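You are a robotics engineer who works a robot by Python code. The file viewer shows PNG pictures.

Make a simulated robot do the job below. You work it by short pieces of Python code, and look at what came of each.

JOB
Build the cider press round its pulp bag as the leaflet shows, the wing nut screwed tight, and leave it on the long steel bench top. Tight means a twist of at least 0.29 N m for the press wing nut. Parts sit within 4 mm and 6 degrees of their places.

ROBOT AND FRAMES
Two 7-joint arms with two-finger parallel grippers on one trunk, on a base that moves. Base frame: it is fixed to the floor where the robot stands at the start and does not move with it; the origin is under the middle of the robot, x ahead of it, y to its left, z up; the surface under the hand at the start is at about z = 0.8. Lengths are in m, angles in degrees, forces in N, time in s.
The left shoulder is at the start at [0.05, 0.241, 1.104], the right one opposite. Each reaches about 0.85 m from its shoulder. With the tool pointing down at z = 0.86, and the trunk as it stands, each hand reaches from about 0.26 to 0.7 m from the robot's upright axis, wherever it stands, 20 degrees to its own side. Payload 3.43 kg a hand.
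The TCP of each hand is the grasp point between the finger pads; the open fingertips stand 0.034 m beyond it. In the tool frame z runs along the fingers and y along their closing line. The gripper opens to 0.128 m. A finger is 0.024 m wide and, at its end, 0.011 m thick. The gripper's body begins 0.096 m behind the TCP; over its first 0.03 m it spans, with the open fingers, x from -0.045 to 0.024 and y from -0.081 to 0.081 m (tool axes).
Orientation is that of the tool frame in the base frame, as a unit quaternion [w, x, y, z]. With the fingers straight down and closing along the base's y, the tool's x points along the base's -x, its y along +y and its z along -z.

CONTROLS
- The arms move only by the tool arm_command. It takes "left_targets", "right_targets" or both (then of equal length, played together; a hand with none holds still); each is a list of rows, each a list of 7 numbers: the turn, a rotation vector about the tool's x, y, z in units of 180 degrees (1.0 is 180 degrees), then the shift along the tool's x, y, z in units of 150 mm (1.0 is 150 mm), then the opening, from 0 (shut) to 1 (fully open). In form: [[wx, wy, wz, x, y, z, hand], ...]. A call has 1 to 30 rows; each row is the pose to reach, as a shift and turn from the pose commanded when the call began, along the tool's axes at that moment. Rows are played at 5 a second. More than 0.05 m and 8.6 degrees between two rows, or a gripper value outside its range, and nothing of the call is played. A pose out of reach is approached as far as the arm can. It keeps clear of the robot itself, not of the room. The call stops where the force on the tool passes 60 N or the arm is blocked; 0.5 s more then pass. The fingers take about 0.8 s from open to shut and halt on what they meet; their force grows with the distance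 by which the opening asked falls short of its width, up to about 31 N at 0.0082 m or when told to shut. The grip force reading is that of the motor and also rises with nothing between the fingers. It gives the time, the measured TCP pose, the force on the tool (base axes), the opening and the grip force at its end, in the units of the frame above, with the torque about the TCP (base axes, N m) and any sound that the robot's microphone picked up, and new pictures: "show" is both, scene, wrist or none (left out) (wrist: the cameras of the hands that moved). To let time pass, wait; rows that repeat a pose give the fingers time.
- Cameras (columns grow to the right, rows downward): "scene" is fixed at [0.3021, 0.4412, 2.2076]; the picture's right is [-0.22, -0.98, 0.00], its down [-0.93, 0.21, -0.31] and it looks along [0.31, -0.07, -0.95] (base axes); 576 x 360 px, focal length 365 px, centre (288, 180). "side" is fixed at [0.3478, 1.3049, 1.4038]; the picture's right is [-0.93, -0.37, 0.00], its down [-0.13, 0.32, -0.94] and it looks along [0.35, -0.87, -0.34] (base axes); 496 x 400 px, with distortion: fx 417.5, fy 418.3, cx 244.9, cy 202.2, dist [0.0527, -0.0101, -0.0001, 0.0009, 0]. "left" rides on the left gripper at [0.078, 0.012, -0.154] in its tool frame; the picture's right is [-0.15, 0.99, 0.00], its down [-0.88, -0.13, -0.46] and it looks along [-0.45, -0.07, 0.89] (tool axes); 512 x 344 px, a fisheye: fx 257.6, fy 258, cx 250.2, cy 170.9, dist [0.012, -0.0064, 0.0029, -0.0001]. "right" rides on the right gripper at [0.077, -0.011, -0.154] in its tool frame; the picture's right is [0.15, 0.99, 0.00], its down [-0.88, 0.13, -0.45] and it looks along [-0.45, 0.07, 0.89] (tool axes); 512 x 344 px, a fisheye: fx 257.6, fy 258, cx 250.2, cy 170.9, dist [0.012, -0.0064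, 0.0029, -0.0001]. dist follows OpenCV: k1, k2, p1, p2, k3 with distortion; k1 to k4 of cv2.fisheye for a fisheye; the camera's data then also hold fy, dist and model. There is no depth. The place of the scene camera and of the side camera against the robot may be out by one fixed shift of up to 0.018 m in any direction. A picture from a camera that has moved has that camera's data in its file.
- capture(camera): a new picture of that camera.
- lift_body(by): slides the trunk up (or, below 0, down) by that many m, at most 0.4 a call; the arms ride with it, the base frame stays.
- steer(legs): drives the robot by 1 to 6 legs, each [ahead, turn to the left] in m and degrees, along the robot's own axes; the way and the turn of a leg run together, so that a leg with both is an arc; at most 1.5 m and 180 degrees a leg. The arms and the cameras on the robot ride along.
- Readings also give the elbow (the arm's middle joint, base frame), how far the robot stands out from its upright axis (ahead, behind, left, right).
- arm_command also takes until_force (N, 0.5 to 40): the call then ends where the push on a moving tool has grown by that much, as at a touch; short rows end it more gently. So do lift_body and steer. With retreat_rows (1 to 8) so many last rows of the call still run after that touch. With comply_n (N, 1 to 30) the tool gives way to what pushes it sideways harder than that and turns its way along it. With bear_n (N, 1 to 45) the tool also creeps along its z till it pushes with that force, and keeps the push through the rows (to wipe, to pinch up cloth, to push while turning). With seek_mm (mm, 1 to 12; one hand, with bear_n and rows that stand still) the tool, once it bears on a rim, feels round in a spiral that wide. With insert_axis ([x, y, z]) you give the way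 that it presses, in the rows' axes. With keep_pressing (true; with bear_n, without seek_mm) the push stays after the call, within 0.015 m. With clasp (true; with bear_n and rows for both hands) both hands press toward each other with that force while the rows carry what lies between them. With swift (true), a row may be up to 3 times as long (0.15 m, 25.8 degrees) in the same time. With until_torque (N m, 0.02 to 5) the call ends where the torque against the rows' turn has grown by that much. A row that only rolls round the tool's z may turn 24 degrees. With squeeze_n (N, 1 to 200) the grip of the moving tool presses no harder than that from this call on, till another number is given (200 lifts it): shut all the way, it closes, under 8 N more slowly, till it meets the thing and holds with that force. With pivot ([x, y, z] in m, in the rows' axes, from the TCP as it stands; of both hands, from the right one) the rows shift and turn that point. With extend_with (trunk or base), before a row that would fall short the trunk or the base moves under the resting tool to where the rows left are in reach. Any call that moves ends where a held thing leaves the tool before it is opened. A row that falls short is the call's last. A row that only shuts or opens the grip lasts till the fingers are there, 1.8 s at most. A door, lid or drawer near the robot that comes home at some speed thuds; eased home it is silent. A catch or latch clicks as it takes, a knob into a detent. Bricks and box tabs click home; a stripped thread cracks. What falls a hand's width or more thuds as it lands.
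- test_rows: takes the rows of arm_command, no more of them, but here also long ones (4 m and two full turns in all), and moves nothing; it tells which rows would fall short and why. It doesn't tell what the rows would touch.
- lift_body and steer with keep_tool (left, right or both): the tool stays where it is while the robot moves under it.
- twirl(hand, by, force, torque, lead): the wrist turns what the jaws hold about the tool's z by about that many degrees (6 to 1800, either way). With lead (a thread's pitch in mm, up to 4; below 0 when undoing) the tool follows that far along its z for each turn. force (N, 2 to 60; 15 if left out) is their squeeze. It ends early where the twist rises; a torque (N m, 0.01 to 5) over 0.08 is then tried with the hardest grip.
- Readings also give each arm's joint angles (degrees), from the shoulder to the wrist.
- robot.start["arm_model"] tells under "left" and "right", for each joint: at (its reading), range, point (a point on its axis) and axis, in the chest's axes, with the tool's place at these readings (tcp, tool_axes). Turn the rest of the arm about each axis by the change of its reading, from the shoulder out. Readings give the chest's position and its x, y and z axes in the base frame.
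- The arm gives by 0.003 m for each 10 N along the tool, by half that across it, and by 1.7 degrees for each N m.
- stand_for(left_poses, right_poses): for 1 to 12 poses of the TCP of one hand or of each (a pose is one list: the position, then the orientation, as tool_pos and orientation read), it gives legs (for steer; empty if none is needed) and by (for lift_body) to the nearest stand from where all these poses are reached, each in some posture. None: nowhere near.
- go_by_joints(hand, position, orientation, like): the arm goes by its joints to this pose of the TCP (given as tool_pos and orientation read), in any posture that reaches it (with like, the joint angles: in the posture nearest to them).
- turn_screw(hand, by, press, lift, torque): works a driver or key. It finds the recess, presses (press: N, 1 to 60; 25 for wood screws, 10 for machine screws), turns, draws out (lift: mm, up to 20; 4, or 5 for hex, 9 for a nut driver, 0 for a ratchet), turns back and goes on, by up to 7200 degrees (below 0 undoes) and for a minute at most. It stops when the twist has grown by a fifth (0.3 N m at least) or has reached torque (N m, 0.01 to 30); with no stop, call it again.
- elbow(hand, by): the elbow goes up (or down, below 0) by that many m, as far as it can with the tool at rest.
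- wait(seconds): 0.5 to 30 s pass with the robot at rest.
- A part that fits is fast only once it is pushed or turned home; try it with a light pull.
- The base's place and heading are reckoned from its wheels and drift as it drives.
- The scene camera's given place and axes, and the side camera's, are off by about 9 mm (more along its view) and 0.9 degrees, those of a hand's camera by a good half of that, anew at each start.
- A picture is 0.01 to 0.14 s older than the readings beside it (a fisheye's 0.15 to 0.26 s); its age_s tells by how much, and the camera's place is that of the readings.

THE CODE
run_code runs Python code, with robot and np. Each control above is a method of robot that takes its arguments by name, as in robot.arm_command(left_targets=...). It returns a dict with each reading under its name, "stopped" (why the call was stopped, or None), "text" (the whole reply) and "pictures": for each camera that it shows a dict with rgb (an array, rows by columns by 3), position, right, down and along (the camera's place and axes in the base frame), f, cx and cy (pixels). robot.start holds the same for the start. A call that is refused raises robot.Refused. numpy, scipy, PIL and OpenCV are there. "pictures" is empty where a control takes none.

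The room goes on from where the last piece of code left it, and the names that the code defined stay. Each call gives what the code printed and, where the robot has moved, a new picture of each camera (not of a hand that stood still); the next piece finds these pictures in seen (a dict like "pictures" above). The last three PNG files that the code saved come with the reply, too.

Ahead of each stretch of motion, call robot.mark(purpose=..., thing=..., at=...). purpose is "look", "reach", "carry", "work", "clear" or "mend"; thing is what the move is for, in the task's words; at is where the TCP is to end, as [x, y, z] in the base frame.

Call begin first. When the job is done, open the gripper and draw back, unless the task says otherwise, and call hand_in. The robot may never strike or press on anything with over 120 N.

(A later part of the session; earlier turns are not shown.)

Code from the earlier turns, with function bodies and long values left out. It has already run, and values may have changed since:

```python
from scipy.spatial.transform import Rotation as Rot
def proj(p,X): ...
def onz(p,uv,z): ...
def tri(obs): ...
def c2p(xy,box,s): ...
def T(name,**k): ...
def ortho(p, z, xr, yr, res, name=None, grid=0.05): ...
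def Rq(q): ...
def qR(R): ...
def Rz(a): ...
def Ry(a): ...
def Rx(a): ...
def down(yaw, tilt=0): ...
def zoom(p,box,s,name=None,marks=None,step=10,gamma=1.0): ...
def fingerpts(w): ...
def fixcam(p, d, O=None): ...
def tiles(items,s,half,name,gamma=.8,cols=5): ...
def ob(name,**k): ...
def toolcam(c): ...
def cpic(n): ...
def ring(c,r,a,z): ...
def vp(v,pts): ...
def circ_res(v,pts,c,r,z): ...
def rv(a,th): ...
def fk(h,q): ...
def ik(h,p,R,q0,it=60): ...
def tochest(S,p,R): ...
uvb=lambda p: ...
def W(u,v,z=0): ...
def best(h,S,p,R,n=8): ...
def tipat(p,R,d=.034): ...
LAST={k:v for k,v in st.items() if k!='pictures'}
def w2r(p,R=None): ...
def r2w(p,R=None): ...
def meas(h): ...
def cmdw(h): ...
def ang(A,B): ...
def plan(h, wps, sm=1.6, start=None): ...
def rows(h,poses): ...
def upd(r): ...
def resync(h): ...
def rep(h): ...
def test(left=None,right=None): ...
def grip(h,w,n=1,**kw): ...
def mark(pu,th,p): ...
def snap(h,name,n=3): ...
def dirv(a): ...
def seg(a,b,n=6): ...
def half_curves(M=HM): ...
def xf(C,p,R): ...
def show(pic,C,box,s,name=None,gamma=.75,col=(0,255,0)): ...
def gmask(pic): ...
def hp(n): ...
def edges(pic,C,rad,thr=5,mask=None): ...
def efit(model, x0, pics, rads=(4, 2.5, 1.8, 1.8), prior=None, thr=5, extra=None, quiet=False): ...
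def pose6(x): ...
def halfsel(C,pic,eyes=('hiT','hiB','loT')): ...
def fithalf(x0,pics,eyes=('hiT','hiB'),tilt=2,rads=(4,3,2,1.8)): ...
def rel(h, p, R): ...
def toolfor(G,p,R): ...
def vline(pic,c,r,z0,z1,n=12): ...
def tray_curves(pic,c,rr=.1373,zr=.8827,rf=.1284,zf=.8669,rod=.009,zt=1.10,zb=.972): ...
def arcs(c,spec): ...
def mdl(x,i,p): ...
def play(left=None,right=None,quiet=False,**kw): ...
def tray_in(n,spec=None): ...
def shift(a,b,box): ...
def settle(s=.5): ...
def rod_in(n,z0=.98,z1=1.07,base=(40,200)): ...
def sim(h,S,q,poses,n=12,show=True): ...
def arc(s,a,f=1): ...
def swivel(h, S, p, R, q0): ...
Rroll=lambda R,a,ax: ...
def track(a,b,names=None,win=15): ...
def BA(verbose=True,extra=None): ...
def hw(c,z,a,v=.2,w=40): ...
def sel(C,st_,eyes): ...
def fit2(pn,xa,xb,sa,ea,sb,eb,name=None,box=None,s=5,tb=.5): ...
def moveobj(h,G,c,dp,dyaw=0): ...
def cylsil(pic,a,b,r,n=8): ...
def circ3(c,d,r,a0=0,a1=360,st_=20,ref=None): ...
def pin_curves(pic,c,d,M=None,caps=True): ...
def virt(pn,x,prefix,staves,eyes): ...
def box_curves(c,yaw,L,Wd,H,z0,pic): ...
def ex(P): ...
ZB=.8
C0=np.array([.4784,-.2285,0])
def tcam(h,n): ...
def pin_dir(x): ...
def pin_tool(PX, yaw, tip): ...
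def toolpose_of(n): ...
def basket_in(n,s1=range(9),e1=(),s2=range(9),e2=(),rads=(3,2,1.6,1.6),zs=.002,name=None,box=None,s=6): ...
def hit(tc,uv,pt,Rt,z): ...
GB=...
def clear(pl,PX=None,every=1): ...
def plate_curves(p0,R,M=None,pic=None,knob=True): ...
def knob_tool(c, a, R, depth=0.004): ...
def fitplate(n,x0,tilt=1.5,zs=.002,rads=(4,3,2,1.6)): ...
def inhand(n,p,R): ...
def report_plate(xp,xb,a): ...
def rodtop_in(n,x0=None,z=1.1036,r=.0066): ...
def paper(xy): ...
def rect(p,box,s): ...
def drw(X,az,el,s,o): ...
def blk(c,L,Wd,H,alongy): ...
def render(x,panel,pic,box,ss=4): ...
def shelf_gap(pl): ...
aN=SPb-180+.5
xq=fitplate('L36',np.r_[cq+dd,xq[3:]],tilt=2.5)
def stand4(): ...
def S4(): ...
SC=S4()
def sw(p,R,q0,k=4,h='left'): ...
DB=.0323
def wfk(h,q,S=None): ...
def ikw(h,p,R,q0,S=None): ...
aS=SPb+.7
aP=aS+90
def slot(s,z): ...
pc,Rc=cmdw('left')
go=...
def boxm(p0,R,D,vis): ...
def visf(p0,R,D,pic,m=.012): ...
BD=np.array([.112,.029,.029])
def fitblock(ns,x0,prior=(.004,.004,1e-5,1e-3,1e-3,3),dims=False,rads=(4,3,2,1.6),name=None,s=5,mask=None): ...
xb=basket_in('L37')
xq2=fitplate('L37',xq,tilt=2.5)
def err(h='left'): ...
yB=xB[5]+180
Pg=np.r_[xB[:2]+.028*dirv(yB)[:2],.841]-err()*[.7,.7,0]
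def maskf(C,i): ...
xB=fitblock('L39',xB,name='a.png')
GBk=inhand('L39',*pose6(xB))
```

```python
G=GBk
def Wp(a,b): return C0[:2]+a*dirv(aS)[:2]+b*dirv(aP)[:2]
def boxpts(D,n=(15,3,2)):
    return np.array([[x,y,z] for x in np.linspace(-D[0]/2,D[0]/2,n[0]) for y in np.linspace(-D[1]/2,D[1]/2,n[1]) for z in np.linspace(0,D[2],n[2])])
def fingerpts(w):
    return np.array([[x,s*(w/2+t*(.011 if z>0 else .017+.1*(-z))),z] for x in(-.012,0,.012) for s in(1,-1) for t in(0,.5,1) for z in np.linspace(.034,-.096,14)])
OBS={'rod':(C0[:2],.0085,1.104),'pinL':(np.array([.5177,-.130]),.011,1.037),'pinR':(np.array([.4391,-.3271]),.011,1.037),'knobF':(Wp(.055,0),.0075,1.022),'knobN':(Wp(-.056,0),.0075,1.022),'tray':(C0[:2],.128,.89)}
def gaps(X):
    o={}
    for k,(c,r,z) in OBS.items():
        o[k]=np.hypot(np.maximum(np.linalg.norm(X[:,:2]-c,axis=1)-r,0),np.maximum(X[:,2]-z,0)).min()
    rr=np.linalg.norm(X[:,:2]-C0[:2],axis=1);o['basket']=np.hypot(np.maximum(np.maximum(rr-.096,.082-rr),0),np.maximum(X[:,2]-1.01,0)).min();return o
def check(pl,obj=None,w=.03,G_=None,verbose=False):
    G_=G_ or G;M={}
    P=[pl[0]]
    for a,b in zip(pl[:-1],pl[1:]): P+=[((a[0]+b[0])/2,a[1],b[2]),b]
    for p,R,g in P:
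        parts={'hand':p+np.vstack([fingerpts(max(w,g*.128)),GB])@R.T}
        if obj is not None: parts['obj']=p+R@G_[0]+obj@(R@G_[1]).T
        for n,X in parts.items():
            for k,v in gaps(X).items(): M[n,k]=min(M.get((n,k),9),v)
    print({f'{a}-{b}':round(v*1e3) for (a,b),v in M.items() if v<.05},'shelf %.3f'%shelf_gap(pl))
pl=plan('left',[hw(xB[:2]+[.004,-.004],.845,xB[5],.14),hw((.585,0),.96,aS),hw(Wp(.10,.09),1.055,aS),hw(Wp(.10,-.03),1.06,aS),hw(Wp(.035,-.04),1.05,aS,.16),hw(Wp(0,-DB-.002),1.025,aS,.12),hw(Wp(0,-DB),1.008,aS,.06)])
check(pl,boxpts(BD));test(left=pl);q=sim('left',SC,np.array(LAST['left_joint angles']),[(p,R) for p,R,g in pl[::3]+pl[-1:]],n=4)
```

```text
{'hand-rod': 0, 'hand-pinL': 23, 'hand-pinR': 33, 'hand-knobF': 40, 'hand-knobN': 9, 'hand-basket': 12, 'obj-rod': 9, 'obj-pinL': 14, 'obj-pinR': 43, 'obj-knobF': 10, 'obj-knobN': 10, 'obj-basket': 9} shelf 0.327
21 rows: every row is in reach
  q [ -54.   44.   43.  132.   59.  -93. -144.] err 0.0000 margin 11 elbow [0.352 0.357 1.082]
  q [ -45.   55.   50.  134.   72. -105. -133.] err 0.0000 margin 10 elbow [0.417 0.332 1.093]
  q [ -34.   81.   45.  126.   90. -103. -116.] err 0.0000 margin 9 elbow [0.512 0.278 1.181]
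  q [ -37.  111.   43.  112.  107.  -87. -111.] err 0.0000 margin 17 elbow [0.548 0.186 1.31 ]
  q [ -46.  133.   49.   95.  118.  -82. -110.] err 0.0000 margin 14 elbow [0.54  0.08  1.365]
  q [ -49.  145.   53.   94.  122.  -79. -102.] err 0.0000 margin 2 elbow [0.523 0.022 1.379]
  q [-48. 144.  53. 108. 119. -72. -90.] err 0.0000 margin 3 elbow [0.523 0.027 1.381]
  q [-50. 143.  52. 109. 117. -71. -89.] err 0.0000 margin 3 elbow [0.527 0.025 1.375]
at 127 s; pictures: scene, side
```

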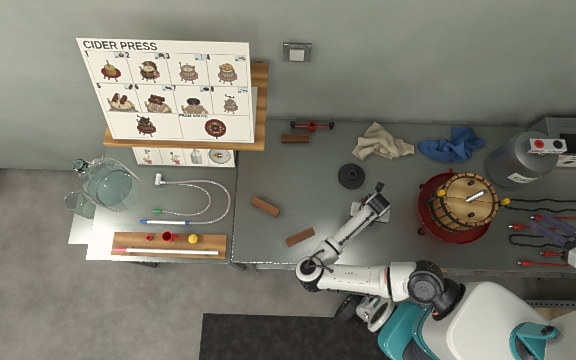

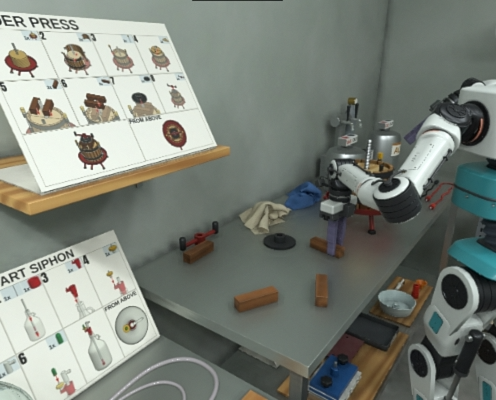

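```python
qn=np.array(LAST['left_joint angles'])
end=[hw(Wp(-.001,-DB-.001),1.035,aS,.14),hw(Wp(0,-DB),1.008,aS,.07)]
plA=plan('left',[hw(xB[:2]+[.004,-.004],.845,xB[5],.14),hw((.545,-.005),.97,aS),hw(Wp(-.07,.115),1.062,aS),hw(Wp(-.095,-.025),1.065,aS),hw(Wp(-.02,-.04),1.055,aS,.16)]+end)
plB=plan('left',[hw(xB[:2]+[.004,-.004],.845,xB[5],.14),hw((.56,-.005),.97,aS),hw(Wp(-.005,.10),1.11,aS),hw(Wp(-.005,.03),1.135,aS),hw(Wp(-.005,-.036),1.125,aS,.16)]+end)
for pl in(plA,plB):
    check(pl,boxpts(BD));test(left=pl);q=sim('left',SC,qn,[(p,R) for p,R,g in pl[::3]+pl[-1:]],n=4)
```

```text
{'hand-rod': 8, 'hand-pinR': 38, 'hand-knobN': 9, 'hand-basket': 12, 'obj-rod': 9, 'obj-pinL': 10, 'obj-pinR': 45, 'obj-knobF': 10, 'obj-knobN': 10, 'obj-basket': 9} shelf 0.327
21 rows: every row is in reach
  q [ -54.   44.   43.  132.   58.  -93. -144.] err 0.0000 margin 11 elbow [0.352 0.357 1.082]
  q [ -46.   54.   50.  137.   71. -106. -132.] err 0.0000 margin 7 elbow [0.409 0.336 1.09 ]
  q [ -35.   77.   49.  137.   92. -107. -108.] err 0.0001 margin 6 elbow [0.503 0.286 1.167]
  q [-30. 105.  52. 137. 113. -94. -88.] err 0.0000 margin 6 elbow [0.54  0.216 1.294]
  q [-37. 132.  58. 129. 123. -79. -79.] err 0.0000 margin 8 elbow [0.525 0.104 1.389]
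  q [-44. 144.  59. 114. 123. -76. -82.] err 0.0000 margin 3 elbow [0.515 0.036 1.397]
  q [-50. 142.  56. 108. 117. -75. -89.] err 0.0000 margin 4 elbow [0.529 0.029 1.372]
  q [-52. 142.  55. 109. 115. -73. -88.] err 0.0000 margin 5 elbow [0.532 0.026 1.367]
{'hand-rod': 8, 'hand-pinL': 31, 'hand-pinR': 38, 'hand-knobN': 9, 'hand-basket': 12, 'obj-rod': 9, 'obj-pinL': 30, 'obj-pinR': 47, 'obj-knobF': 10, 'obj-knobN': 10, 'obj-basket': 9} shelf 0.327
22 rows: every row is in reach
  q [ -54.   44.   43.  132.   58.  -93. -144.] err 0.0000 margin 11 elbow [0.352 0.357 1.082]
  q [ -46.   54.   50.  136.   72. -106. -132.] err 0.0000 margin 8 elbow [0.412 0.334 1.091]
  q [ -35.   79.   49.  133.   92. -106. -111.] err 0.0000 margin 7 elbow [0.506 0.283 1.172]
  q [-31. 105.  51. 126. 112. -97. -99.] err 0.0000 margin 11 elbow [0.541 0.215 1.295]
  q [-33. 128.  57. 112. 125. -92. -96.] err 0.0000 margin 19 elbow [0.527 0.128 1.384]
  q [-41. 144.  59. 102. 127. -86. -93.] err 0.0000 margin 3 elbow [0.509 0.045 1.407]
  q [-48. 143.  56. 107. 120. -76. -90.] err 0.0000 margin 4 elbow [0.524 0.032 1.381]
  q [-51. 143.  54. 109. 116. -72. -89.] err 0.0000 margin 4 elbow [0.53  0.026 1.369]
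  q [-51. 143.  54. 109. 116. -72. -89.] err 0.0000 margin 4 elbow [0.53  0.026 1.369]
at 127 s; pictures: scene, side
```

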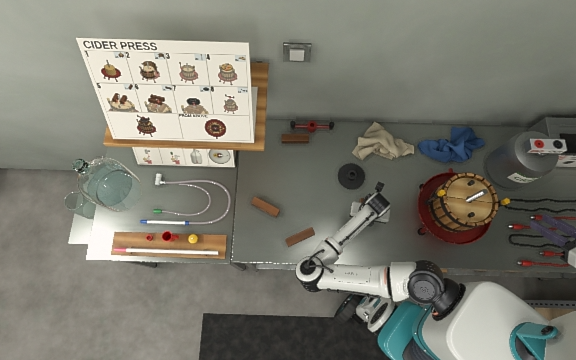

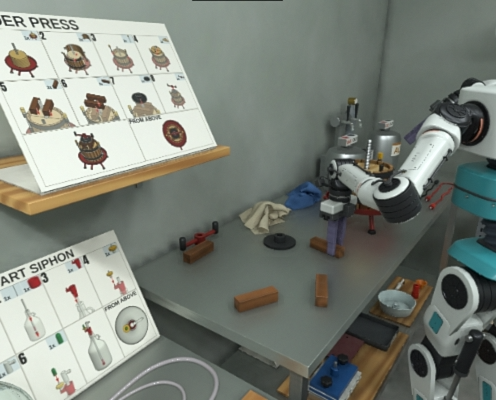

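```python
pl=plB;mark('carry','block',pl[-1][0]-[0,0,.01])
r=play(left=pl,quiet=True);settle();rep('left')
snap('left','L40');snap('right','R40')
def objnow(n,G_=None):
    G_=G_ or G;tp,tR=toolpose_of(n);R=tR@G_[1];yaw=np.degrees(np.arctan2(R[1,0],R[0,0]));t=Rot.from_matrix(R@Rz(-yaw)).as_rotvec(degrees=True);return np.r_[tp+tR@G_[0],t[:2],yaw]
x0=objnow('L40');print(x0)
xB=fitblock('L40',x0,prior=(.003,.003,.001,1,1,2),name='a.png')
xr=rodtop_in('L40')
zoom(hp('L40'),(60,0,400,230),3,'b.png');
```

```text
info  ["left joints allow a turn about the tool's z of: [80.0, -260.0]", 'stops so far: 1']
left t 132.8 p [ 0.4431 -0.2501  1.0498] err mm [ 2.9 -1.4  0.2] deg [-0.   0.2  0.1] F [0.2, 0.7, -0.2] T [0.0, 0.05, 0.0] w 0.0292 gf 30.9 
   q [-51.7, 142.8, 54.2, 108.4, 116.1, -72.2, -89.1] elbow [0.5278 0.0253 1.3678]
[  0.4685  -0.2605   1.0081  -0.137    0.2401 -20.8567]
edges [46] rms 0.5 x [  0.4679  -0.2598   1.0074  -0.3814  -0.4757 -20.537 ] sig [0.0003 0.0005 0.0006 0.9282 0.679  0.1549]
edges [21] rms 0.5 x [ 0.4766 -0.2281  0.0071] sig [0.0001 0.0001 0.0001]
at 133 s; pictures: scene, left, side, a.png, b.png
```

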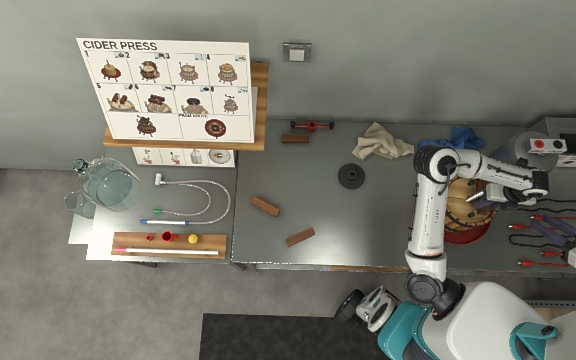

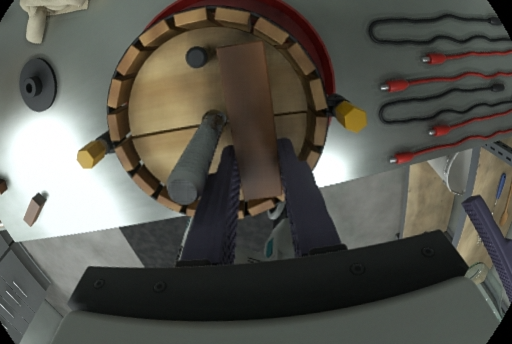

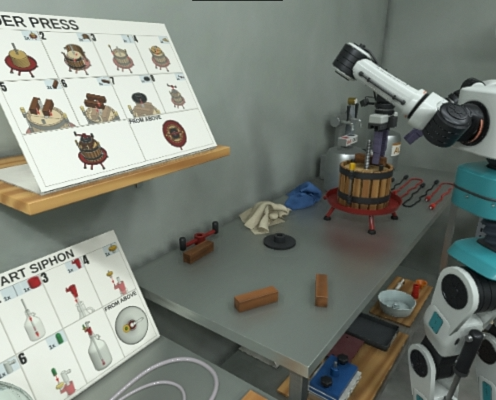

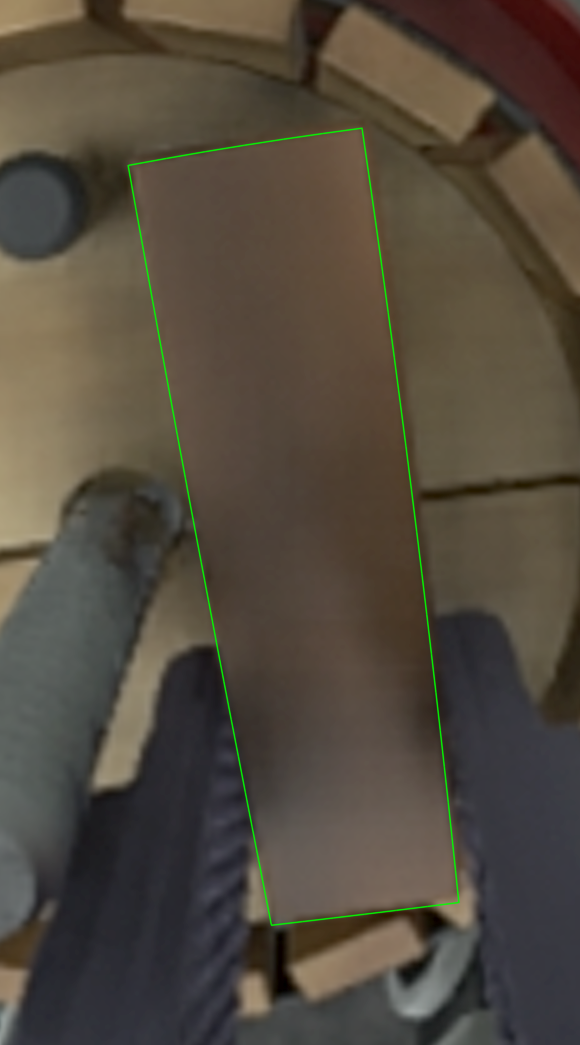

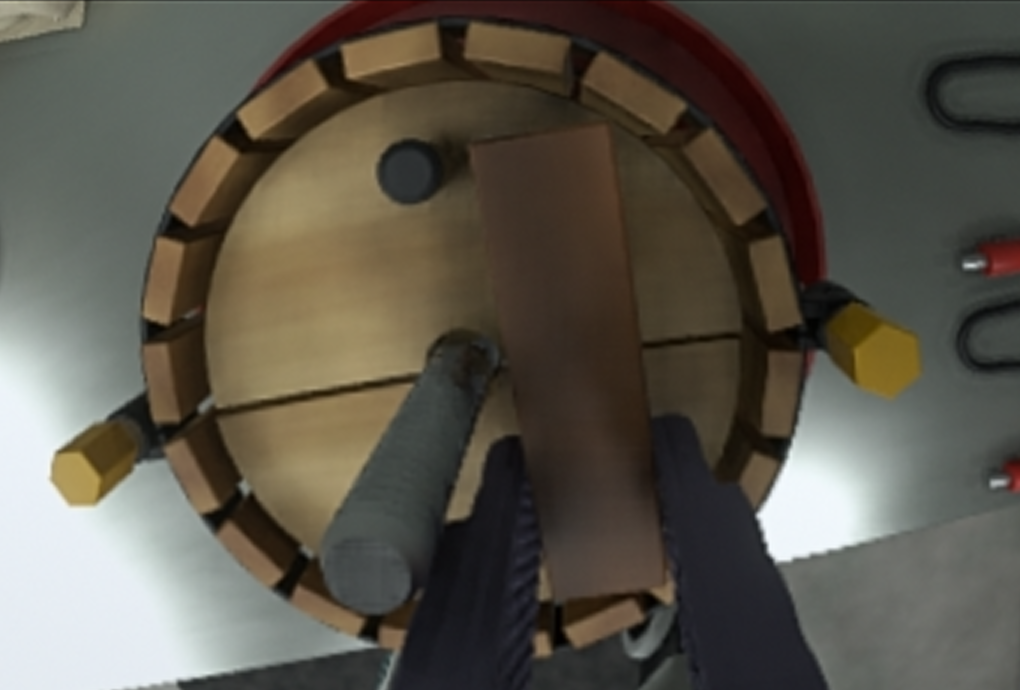

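```python
xb=basket_in('L40',range(9),(),range(9),(),name='a.png',box=(90,0,350,230),s=4)
def rel(x,c,tag=''):
    d=np.array(x[:2])-np.array(c[:2]);o=(1e3*d@dirv(aS)[:2],1e3*d@dirv(aP)[:2]);print(tag,'along %.1f across %.1f'%o,'z %.4f yaw-aS %.1f'%(x[2],(x[5]-aS+45)%90-45) if len(x)>5 else '');return np.array(o)*1e-3
for nm,x in(('hand',x0),('fit',xB)):
    rel(x,C0+xb[:3],nm+' vs basket');rel(x,xr,nm+' vs rod')
```

```text
edges [316] rms 0.57 x [-0.0013  0.0009 -0.001   0.7795] sig [0.     0.     0.0001 0.0335]
hand vs basket along 3.7 across -33.8 z 1.0081 yaw-aS 0.1
hand vs rod along 4.0 across -33.1 z 1.0081 yaw-aS 0.1
fit vs basket along 2.9 across -33.3 z 1.0074 yaw-aS 0.4
fit vs rod along 3.2 across -32.7 z 1.0074 yaw-aS 0.4
at 133 s; pictures: a.png
```

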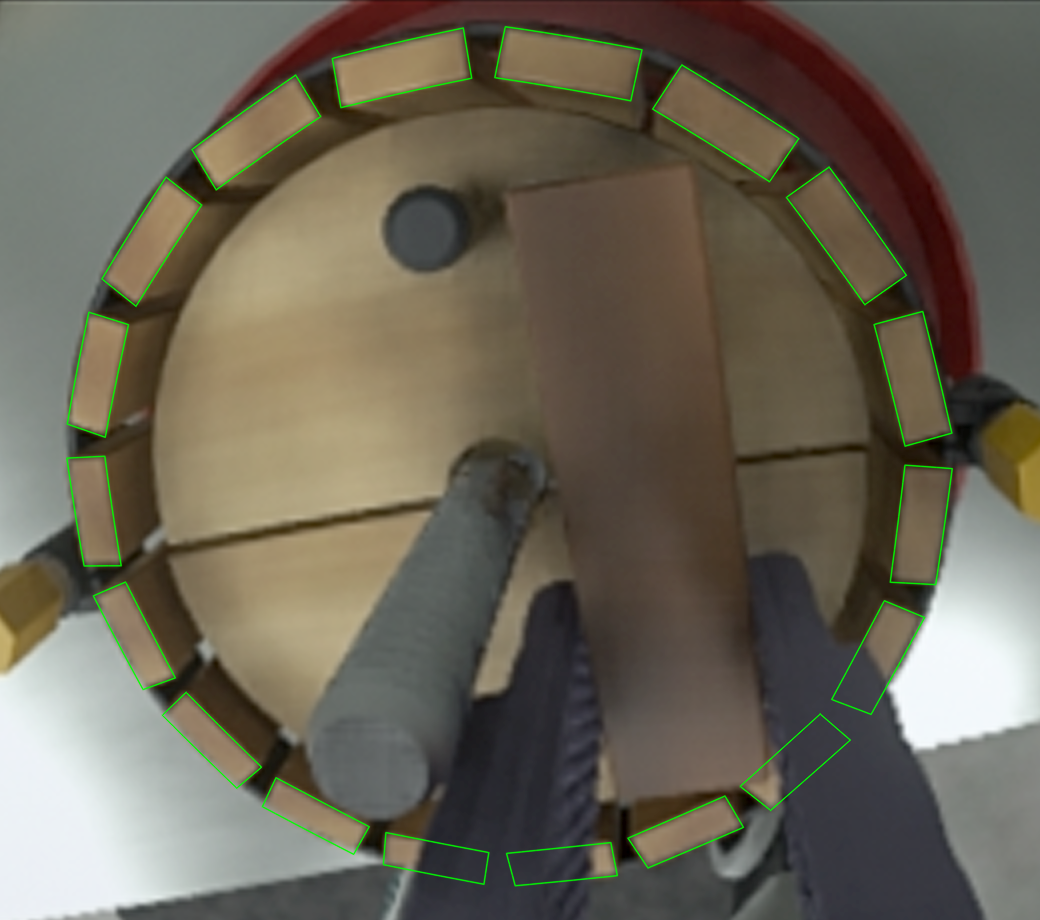

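```python
def place_report(n,x0=None,s1=range(9),s2=range(9),prior=(.003,.003,.001,1,1,2),name=None,rod=True,mask=None):
    x0=objnow(n) if x0 is None else x0
    xB=fitblock(n,x0,prior=prior,name=name,mask=mask);xb=basket_in(n,s1,(),s2,())
    o=[rel(x0,C0+xb[:3],'hand vs basket'),rel(xB,C0+xb[:3],'fit vs basket')]
    if rod: xr=rodtop_in(n);rel(xB,xr,'fit vs rod')
    return xB,xb,np.mean(o,0)
dp=-.0034*dirv(aS)+.0009*dirv(aP)
p1,R1=moveobj('left',G,xB[:3],dp+[0,0,-.005],-.3)
r=play(left=plan('left',[(p1,R1,None,.03),(p1+[0,0,-.009],R1,None,.015)]),until_force=3,quiet=True);settle();rep('left')
snap('left','L41');xB,xb,o=place_report('L41')
```

```text
STOP stopped in row 6 (left hand): the force on the tool changed by as much as was asked; the commanded pose now lies on the row's line, as far along as the tool got ["left joints allow a turn about the tool's z of: [80.0, -260.0]", 'stops so far: 1']
left t 135.1 p [ 0.4388 -0.2483  1.0394] err mm [ 1.4 -1.8 -0. ] deg [-0.1  0.1  0.4] F [-0.4, -0.3, 0.2] T [-0.02, -0.01, -0.03] w 0.0292 gf 30.9 
   q [-52.3, 142.8, 53.4, 109.7, 114.9, -70.6, -87.9] elbow [0.5302 0.0236 1.362 ]
edges [45] rms 0.46 x [  0.4663  -0.2579   0.9969  -0.3956  -0.5639 -20.5797] sig [0.0003 0.0005 0.0006 0.9257 0.7025 0.1614]
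edges [307] rms 0.6 x [ 0.0001  0.0003 -0.0006  0.7725] sig [0.     0.     0.0001 0.033 ]
hand vs basket along -0.1 across -32.6 z 0.9977 yaw-aS 0.1
fit vs basket along -0.8 across -32.1 z 0.9969 yaw-aS 0.4
edges [23] rms 0.39 x [ 0.478  -0.2284  0.007 ] sig [0.0001 0.0001 0.0001]
fit vs rod along -0.4 across -31.6 z 0.9969 yaw-aS 0.4
at 135 s; pictures: scene, left, side
```

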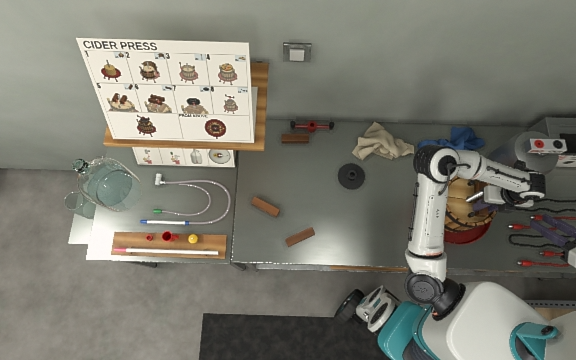

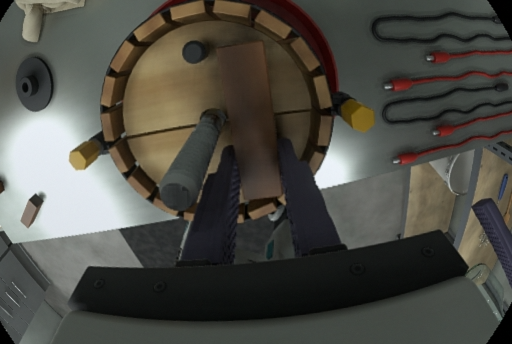

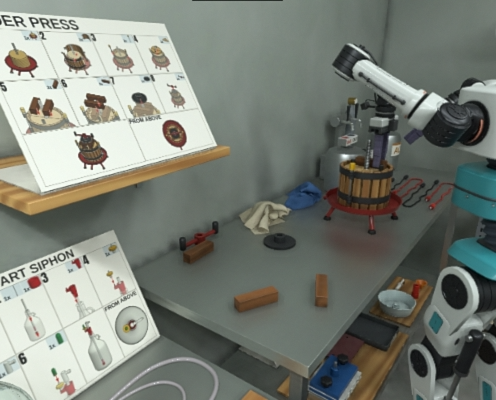

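```python
LB1=xB.copy()
pc,Rc=cmdw('left');qn=np.array(LAST['left_joint angles'])
B3=np.array([.6539,.4524]);yB=229.05
Pg=np.r_[B3+.028*dirv(yB)[:2],.841]
go=plan('left',[(pc+[0,0,.045],Rc,.04,.12),(np.r_[Wp(-.055,-.025),1.10],Rc,.04,.2),(np.r_[Wp(-.05,.07),1.11],down(163),.045,.25),((.58,.0,1.06),down(178),.05,.28),((.64,.22,.97),down(205),.06,.28),(Pg+[-.005,-.03,.07],down(yB-2),.06,.25),(Pg+[0,0,.05],down(yB),.06,.15)],start=(pc,Rc,.04/.128))
check(go);test(left=go)
G=(np.array([.028,0,.041]),np.diag([1.,-1,-1]))
back=plan('left',[(Pg,None,None,.1),hw(B3+[0,-.01],.85,yB-180,.14),hw((.68,.22),.93,25),hw((.63,0),1.03,0),hw(Wp(.0,.08),1.07,aS),hw(Wp(0,DB+.002),1.045,aS,.14),hw(Wp(0,DB),1.008,aS,.07)],start=go[-1])
check(back,boxpts(BD));test(left=go+back)
q=sim('left',SC,qn,[(p,R) for p,R,g in (go+back)[::3]],n=4)
```

```text
{'hand-rod': 11, 'hand-pinL': 19, 'hand-pinR': 34, 'hand-knobN': 5, 'hand-basket': 6} shelf 0.033
20 rows: every row is in reach
{'hand-rod': 8, 'hand-pinL': 22, 'hand-knobN': 9, 'hand-basket': 5, 'obj-rod': 9, 'obj-pinL': 22, 'obj-knobF': 10, 'obj-knobN': 10, 'obj-basket': 9} shelf 0.030
47 rows: every row is in reach
  q [-51. 143.  54. 110. 116. -72. -88.] err 0.0000 margin 4 elbow [0.53  0.026 1.369]
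  q [-43. 137.  56. 115. 121. -79. -87.] err 0.0000 margin 6 elbow [0.527 0.069 1.385]
  q [-30. 108.  46. 125. 111. -93. -91.] err 0.0000 margin 17 elbow [0.541 0.209 1.304]
  q [ -39.   75.   61.  121.   91. -113. -104.] err 0.0002 margin 2 elbow [0.495 0.295 1.164]
  q [ -53.   55.   75.  113.   76. -112. -119.] err 0.0000 margin 2 elbow [0.406 0.349 1.115]
  q [ -56.   43.   80.   97.   67. -107. -130.] err 0.0000 margin 4 elbow [0.349 0.364 1.096]
  q [ -56.   42.   82.   77.   61.  -99. -139.] err 0.0000 margin 10 elbow [0.342 0.365 1.093]
  q [ -52.   42.   80.   73.   59.  -96. -142.] err 0.0000 margin 11 elbow [0.345 0.358 1.081]
  q [ -52.   41.   81.   77.   59. -100. -140.] err 0.0000 margin 14 elbow [0.344 0.358 1.081]
  q [ -50.   44.   78.   95.   63. -108. -132.] err 0.0000 margin 7 elbow [0.359 0.354 1.081]
  q [ -47.   54.   72.  105.   70. -113. -122.] err 0.0000 margin 2 elbow [0.408 0.34  1.098]
  q [ -49.   67.   70.  115.   84. -113. -111.] err 0.0001 margin 2 elbow [0.461 0.322 1.144]
  q [ -45.   86.   65.  117.   96. -109. -102.] err 0.0000 margin 2 elbow [0.52  0.27  1.209]
  q [-45. 106.  63. 121. 108. -98. -95.] err 0.0000 margin 8 elbow [0.55  0.201 1.283]
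  q [-48. 124.  62. 117. 113. -87. -91.] err 0.0000 margin 18 elbow [0.553 0.115 1.337]
  q [-51. 128.  58. 118. 110. -80. -90.] err 0.0000 margin 15 elbow [0.554 0.095 1.336]
at 135 s; pictures: scene, side
```

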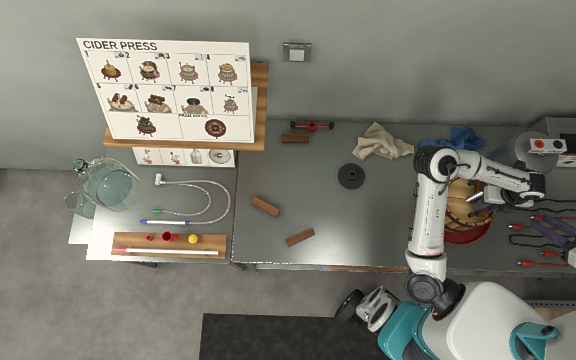

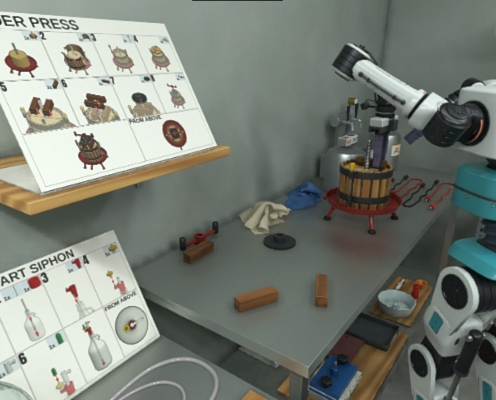

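```python
def graspside(c,yB,tilt,off=.028,ztip=.808):
    R=down(yB,tilt);return tipat(np.r_[np.array(c)+off*dirv(yB)[:2],ztip],R),R
Pg,Rg=graspside(B3,yB,-10,off=.0265,ztip=.809)
mark('clear','block',pc+[0,0,.06])
grip('left',.04,quiet=True);snap('left','L42')
go=plan('left',[(pc+[0,0,.058],Rc,.04,.13),(np.r_[Wp(-.055,-.025),1.108],Rc,.04,.2),(np.r_[Wp(-.05,.07),1.11],down(163,-3),.045,.25),((.58,.0,1.06),down(178,-8),.05,.28),((.635,.22,.97),down(205,-12),.06,.28),(Pg+[-.008,-.035,.07],down(yB-2,-10),.06,.25),(Pg-Rg[:,2]*.048,Rg,.06,.15)])
check(go);r=test(left=go)
if 'every row' in r['text']:
    mark('reach','block',go[-1][0])
    r=play(left=go,quiet=True);settle();rep('left');snap('left','L43')
    xB=fitblock('L43',[*B3,ZB,0,0,49.05],dims=True,name='a.png');xB=fitblock('L43',xB[:6])
_=place_report('L42',LB1)
```

```text
info  ['left_mean force: [-0.05, -0.13, 0.0]', 'right_mean force: [0.0, 0.32, -0.24]', "left joints allow a turn about the tool's z of: [80.0, -260.0]", 'stops so far: 1']
{'hand-rod': 11, 'hand-pinL': 17, 'hand-pinR': 35, 'hand-knobN': 5, 'hand-basket': 7} shelf 0.068
20 rows: every row is in reach
Traceback (most recent call last):
  File "code96", line 10, in <module>
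    r=play(left=go,quiet=True);settle();rep('left');snap('left','L43')
  File "code24", line 10, in play
    r=robot.arm_command(**{h+'_targets':rows(h,v[i:i+m]) for h,v in D.items()},**kw);upd(r)
Refused: row 7 steps farther than a row can; nothing moved
at 136 s; pictures: scene, left, side
```

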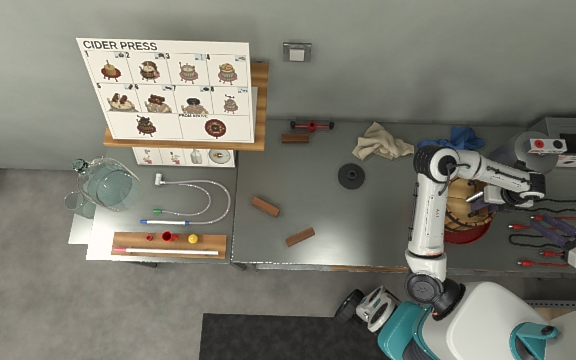

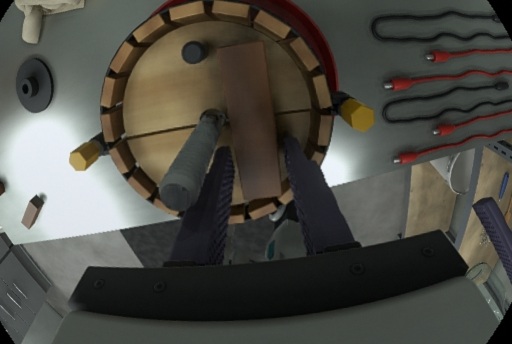

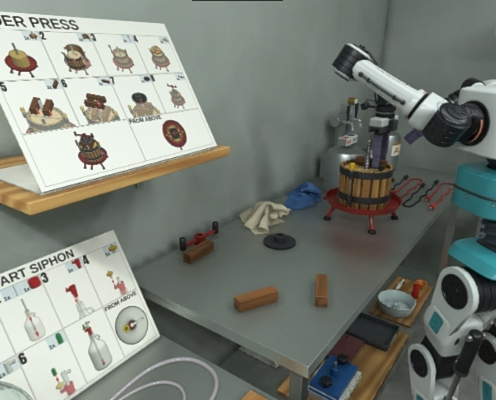

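```python
_=place_report('L42',LB1)
go=plan('left',[(pc+[0,0,.058],Rc,.04,.13),(np.r_[Wp(-.055,-.025),1.108],Rc,.04,.2),(np.r_[Wp(-.05,.07),1.11],down(163,-3),.045,.23),((.58,.0,1.06),down(178,-8),.05,.235),((.635,.22,.97),down(205,-12),.06,.235),(Pg+[-.008,-.035,.07],down(yB-2,-10),.06,.235),(Pg-Rg[:,2]*.048,Rg,.06,.15)])
mark('reach','block',go[-1][0])
r=play(left=go,quiet=True);settle();rep('left');snap('left','L43')
xB=fitblock('L43',[*B3,ZB,0,0,49.05],dims=True,name='a.png');xB=fitblock('L43',xB[:6])
```

```text
edges [46] rms 0.43 x [  0.465   -0.2567   0.9972  -0.1675  -0.5719 -21.0354] sig [0.0003 0.0005 0.0006 0.9207 0.7066 0.1708]
edges [311] rms 0.61 x [-0.001   0.0016  0.0001  0.7958] sig [0.     0.     0.0001 0.0337]
hand vs basket along 0.7 across -32.8 z 0.9969 yaw-aS 0.4
fit vs basket along -0.9 across -32.2 z 0.9972 yaw-aS -0.1
edges [22] rms 0.47 x [ 0.4765 -0.2267  0.007 ] sig [0.0001 0.0001 0.0001]
fit vs rod along 0.1 across -32.1 z 0.9972 yaw-aS -0.1
info  ["left joints allow a turn about the tool's z of: [40.0, -360.0]", 'stops so far: 1']
left t 141.2 p [0.628  0.4171 0.8881] err mm [ 0.8 -4.5 -1.7] deg [ 0.2  0.1 -0. ] F [-0.5, 1.7, -0.7] T [-0.01, 0.02, 0.02] w 0.0594 gf 0.1 
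   q [-53.1, 34.4, 80.5, 90.7, 52.2, -95.3, -134.0] elbow [0.306  0.3589 1.0676]
edges [50] rms 0.34 x [ 0.6518  0.4505  0.8    -0.      0.     49.2936  0.1108  0.029   0.0289] sig [0.0002 0.0002 0.     0.001  0.001  0.1751 0.0007 0.0003 0.001 ]
edges [50] rms 0.36 x [ 0.6522  0.4509  0.8    -0.      0.     49.3637] sig [0.0002 0.0002 0.     0.001  0.001  0.1734]
at 141 s; pictures: scene, left, side, a.png
```

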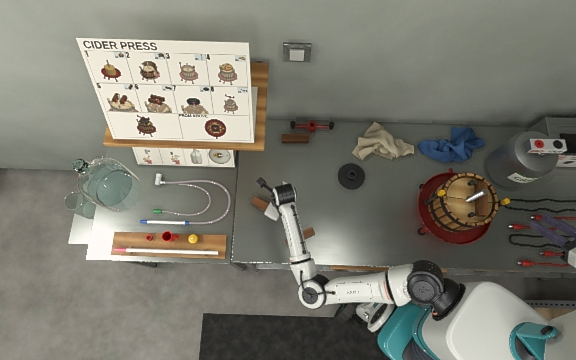

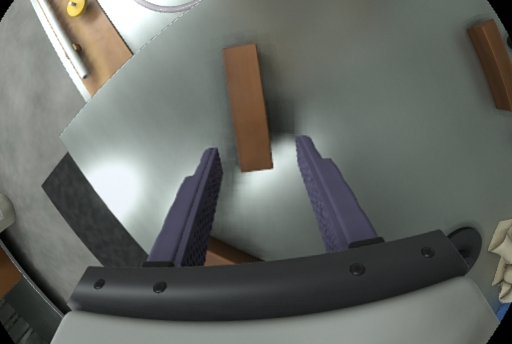

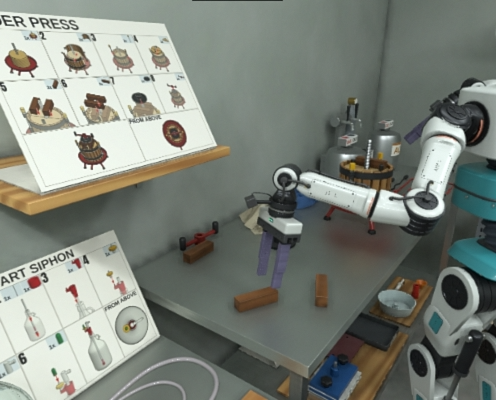

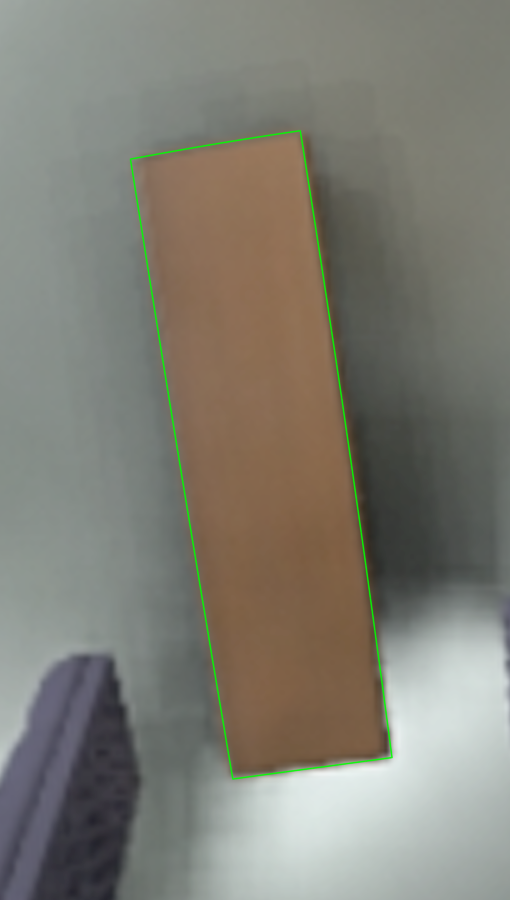

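```python
yB=xB[5]+180;Pg,Rg=graspside(xB[:2],yB,-10,off=.0265,ztip=.809);Pg=Pg-err()*[.7,.7,.4]
mark('reach','block',Pg)
play(left=plan('left',[(Pg-Rg[:,2]*.02,Rg,.054,.12),(Pg,Rg,.048,.08)]),quiet=True)
grip('left',0,quiet=True);settle();rep('left');snap('left','L44')
xB=fitblock('L44',xB,name='a.png')
G=inhand('L44',*pose6(xB));print(G)
pl=plan('left',[hw(xB[:2]+[0,-.012],.85,xB[5],.14),hw((.68,.22),.93,25,.22),hw((.635,0),1.03,0,.22),hw(Wp(.0,.085),1.072,aS),hw(Wp(-.002,DB+.003),1.05,aS,.14),hw(Wp(-.002,DB+.001),1.008,aS,.08)])
check(pl,boxpts(BD));r=test(left=pl)
```

```text
info  ["left joints allow a turn about the tool's z of: [40.0, -360.0]", 'stops so far: 1']
info  ['left_mean force: [0.12, -0.15, -0.15]', 'right_mean force: [0.05, -0.07, 0.23]', "left joints allow a turn about the tool's z of: [40.0, -360.0]", 'stops so far: 1']
left t 143.7 p [0.631  0.4281 0.8421] err mm [ 0.5 -1.3 -1. ] deg [-0.1  0.1  0.2] F [0.2, -0.2, -0.4] T [-0.03, 0.01, -0.01] w 0.0288 gf 31.0 
   q [-50.4, 33.7, 75.2, 84.5, 50.1, -88.4, -136.0] elbow [0.3081 0.3545 1.0549]
edges [41] rms 0.33 x [ 0.6508  0.4517  0.8     0.     -0.     49.2749] sig [0.0001 0.0001 0.     0.001  0.001  0.171 ]
(array([0.0229, 0.    , 0.0465]), array([[ 0.9849,  0.0018,  0.1734],
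       [ 0.0021, -1.    , -0.0018],
       [ 0.1734,  0.0021, -0.9849]]))
{'hand-rod': 8, 'hand-pinL': 27, 'hand-knobN': 10, 'hand-basket': 12, 'obj-rod': 10, 'obj-pinL': 23, 'obj-knobF': 11, 'obj-knobN': 11, 'obj-basket': 7} shelf 0.068
24 rows: every row is in reach
at 144 s; pictures: scene, left, side, a.png
```

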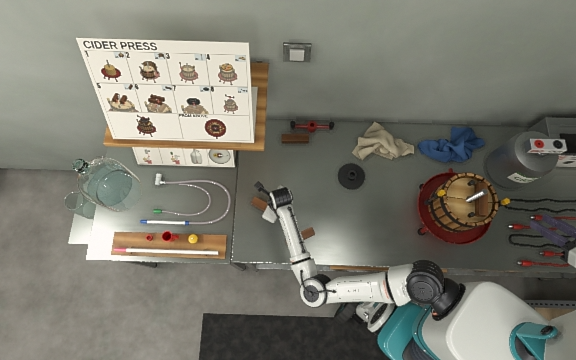

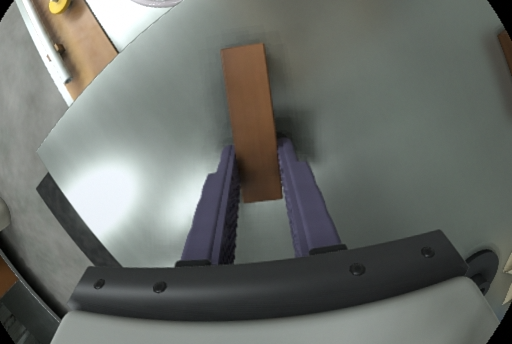

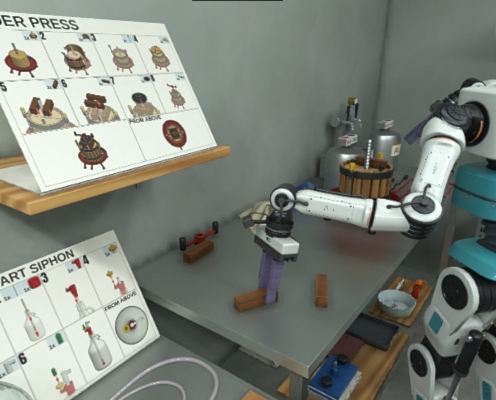

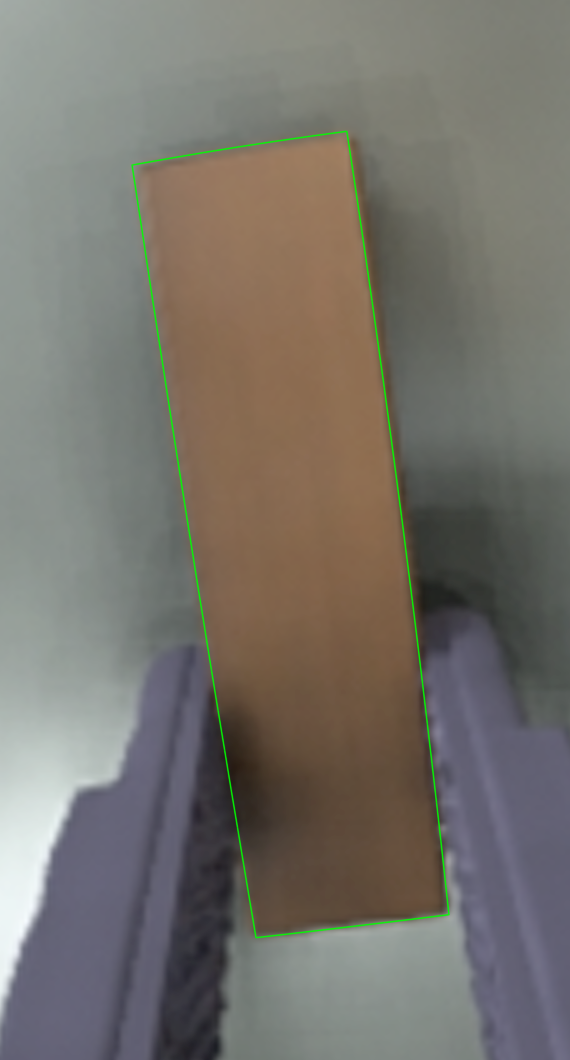

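```python
mark('carry','block',pl[-1][0]-[0,0,.01])
r=play(left=pl,quiet=True);settle();rep('left');snap('left','L45')
xB,xb,o=place_report('L45',name='a.png')
zoom(hp('L45'),(90,0,430,230),3,'b.png');
```

```text
info  ["left joints allow a turn about the tool's z of: [90.0, -260.0]", 'stops so far: 1']
left t 149.5 p [ 0.4593 -0.1891  1.0494] err mm [-0.5 -3.3 -0.4] deg [-0.  -0.1  0.2] F [-0.4, 0.0, -0.9] T [0.03, 0.02, 0.01] w 0.0288 gf 30.9 
   q [-48.9, 130.1, 56.0, 125.7, 100.5, -77.3, -78.9] elbow [0.549  0.0899 1.3492]
edges [48] rms 0.53 x [  0.4898  -0.1984   1.0075  -0.0641  -0.3721 -20.9715] sig [0.0003 0.0005 0.0005 0.9515 0.8516 0.1816]
edges [318] rms 0.61 x [-0.0002  0.0017 -0.0009  0.7216] sig [0.     0.     0.0001 0.0345]
hand vs basket along 0.9 across 30.6 z 1.0072 yaw-aS 0.2
fit vs basket along 0.6 across 30.6 z 1.0075 yaw-aS -0.0
edges [20] rms 0.27 x [ 0.4772 -0.2278  0.0072] sig [0.0001 0.0002 0.0001]
fit vs rod along 1.2 across 31.9 z 1.0075 yaw-aS -0.0
at 149 s; pictures: scene, left, side, a.png, b.png
```

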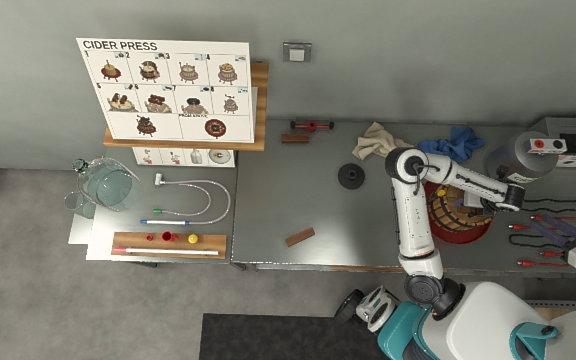

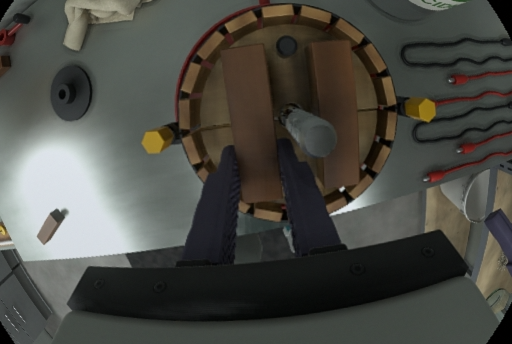

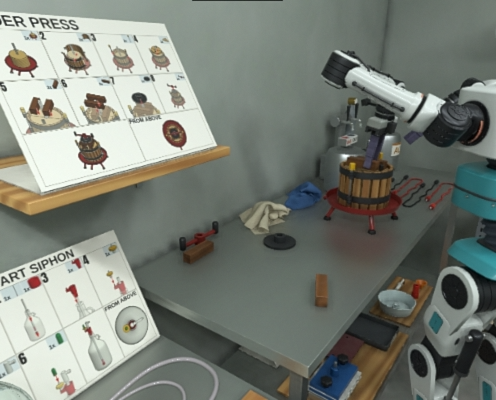

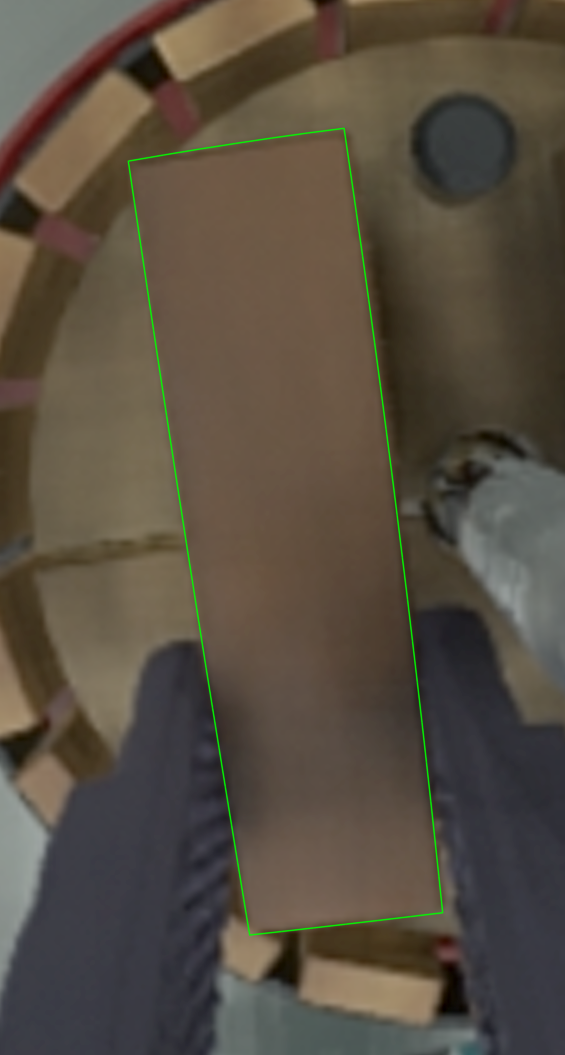

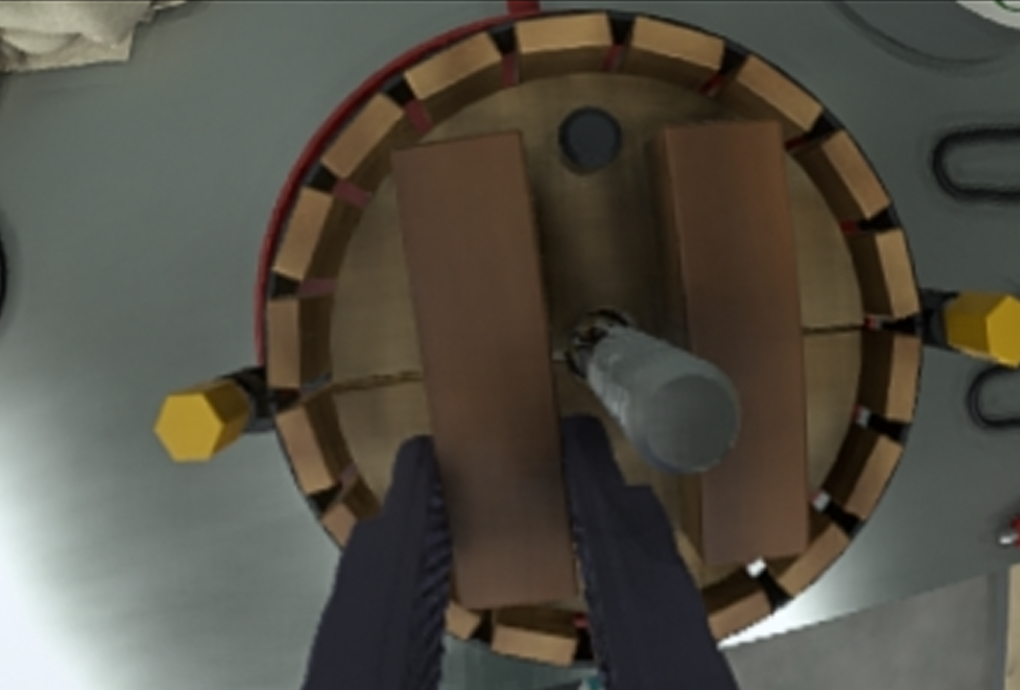

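```python
dp=-.0008*dirv(aS)+.0011*dirv(aP)
p1,R1=moveobj('left',G,xB[:3],dp+[0,0,-.005],0)
r=play(left=plan('left',[(p1,R1,None,.03),(p1+[0,0,-.009],R1,None,.015)]),until_force=3,quiet=True);settle();rep('left')
snap('left','L46');xB,xb,o=place_report('L46')
x1=fitblock('L46',LB1,prior=(.003,.003,.0005,.3,.3,2));rel(x1,C0+xb[:3],'block 1');
```

```text
STOP stopped in row 6 (left hand): the force on the tool changed by as much as was asked; the commanded pose now lies on the row's line, as far along as the tool got ["left joints allow a turn about the tool's z of: [90.0, -250.0]", 'stops so far: 1']
left t 151.6 p [ 0.4597 -0.187   1.0398] err mm [ 0.3 -2.5  0. ] deg [ 0.1 -0.   0.3] F [0.3, 0.0, 1.4] T [0.02, 0.04, -0.03] w 0.0288 gf 31.1 
   q [-49.7, 130.2, 55.0, 126.5, 99.0, -76.1, -78.0] elbow [0.5499 0.0856 1.3465]
edges [44] rms 0.49 x [  0.4883  -0.1984   0.997   -0.1867  -0.1634 -21.0464] sig [0.0003 0.0005 0.0005 0.9492 0.9052 0.1921]
edges [304] rms 0.63 x [-0.0006  0.0004 -0.0009  0.7544] sig [0.     0.     0.0001 0.0341]
hand vs basket along -0.6 across 31.5 z 0.9970 yaw-aS 0.2
fit vs basket along -0.8 across 31.5 z 0.9970 yaw-aS -0.1
edges [17] rms 0.15 x [ 0.4773 -0.2286  0.0069] sig [0.0002 0.0001 0.0001]
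fit vs rod along -0.5 across 32.1 z 0.9970 yaw-aS -0.1
edges [57] rms 0.45 x [  0.4655  -0.2591   0.9968  -0.4395  -0.6111 -20.8067] sig [0.0002 0.0002 0.0004 0.2707 0.2864 0.1804]
block 1 along -0.3 across -33.3 z 0.9968 yaw-aS 0.1
at 152 s; pictures: scene, left, side
```

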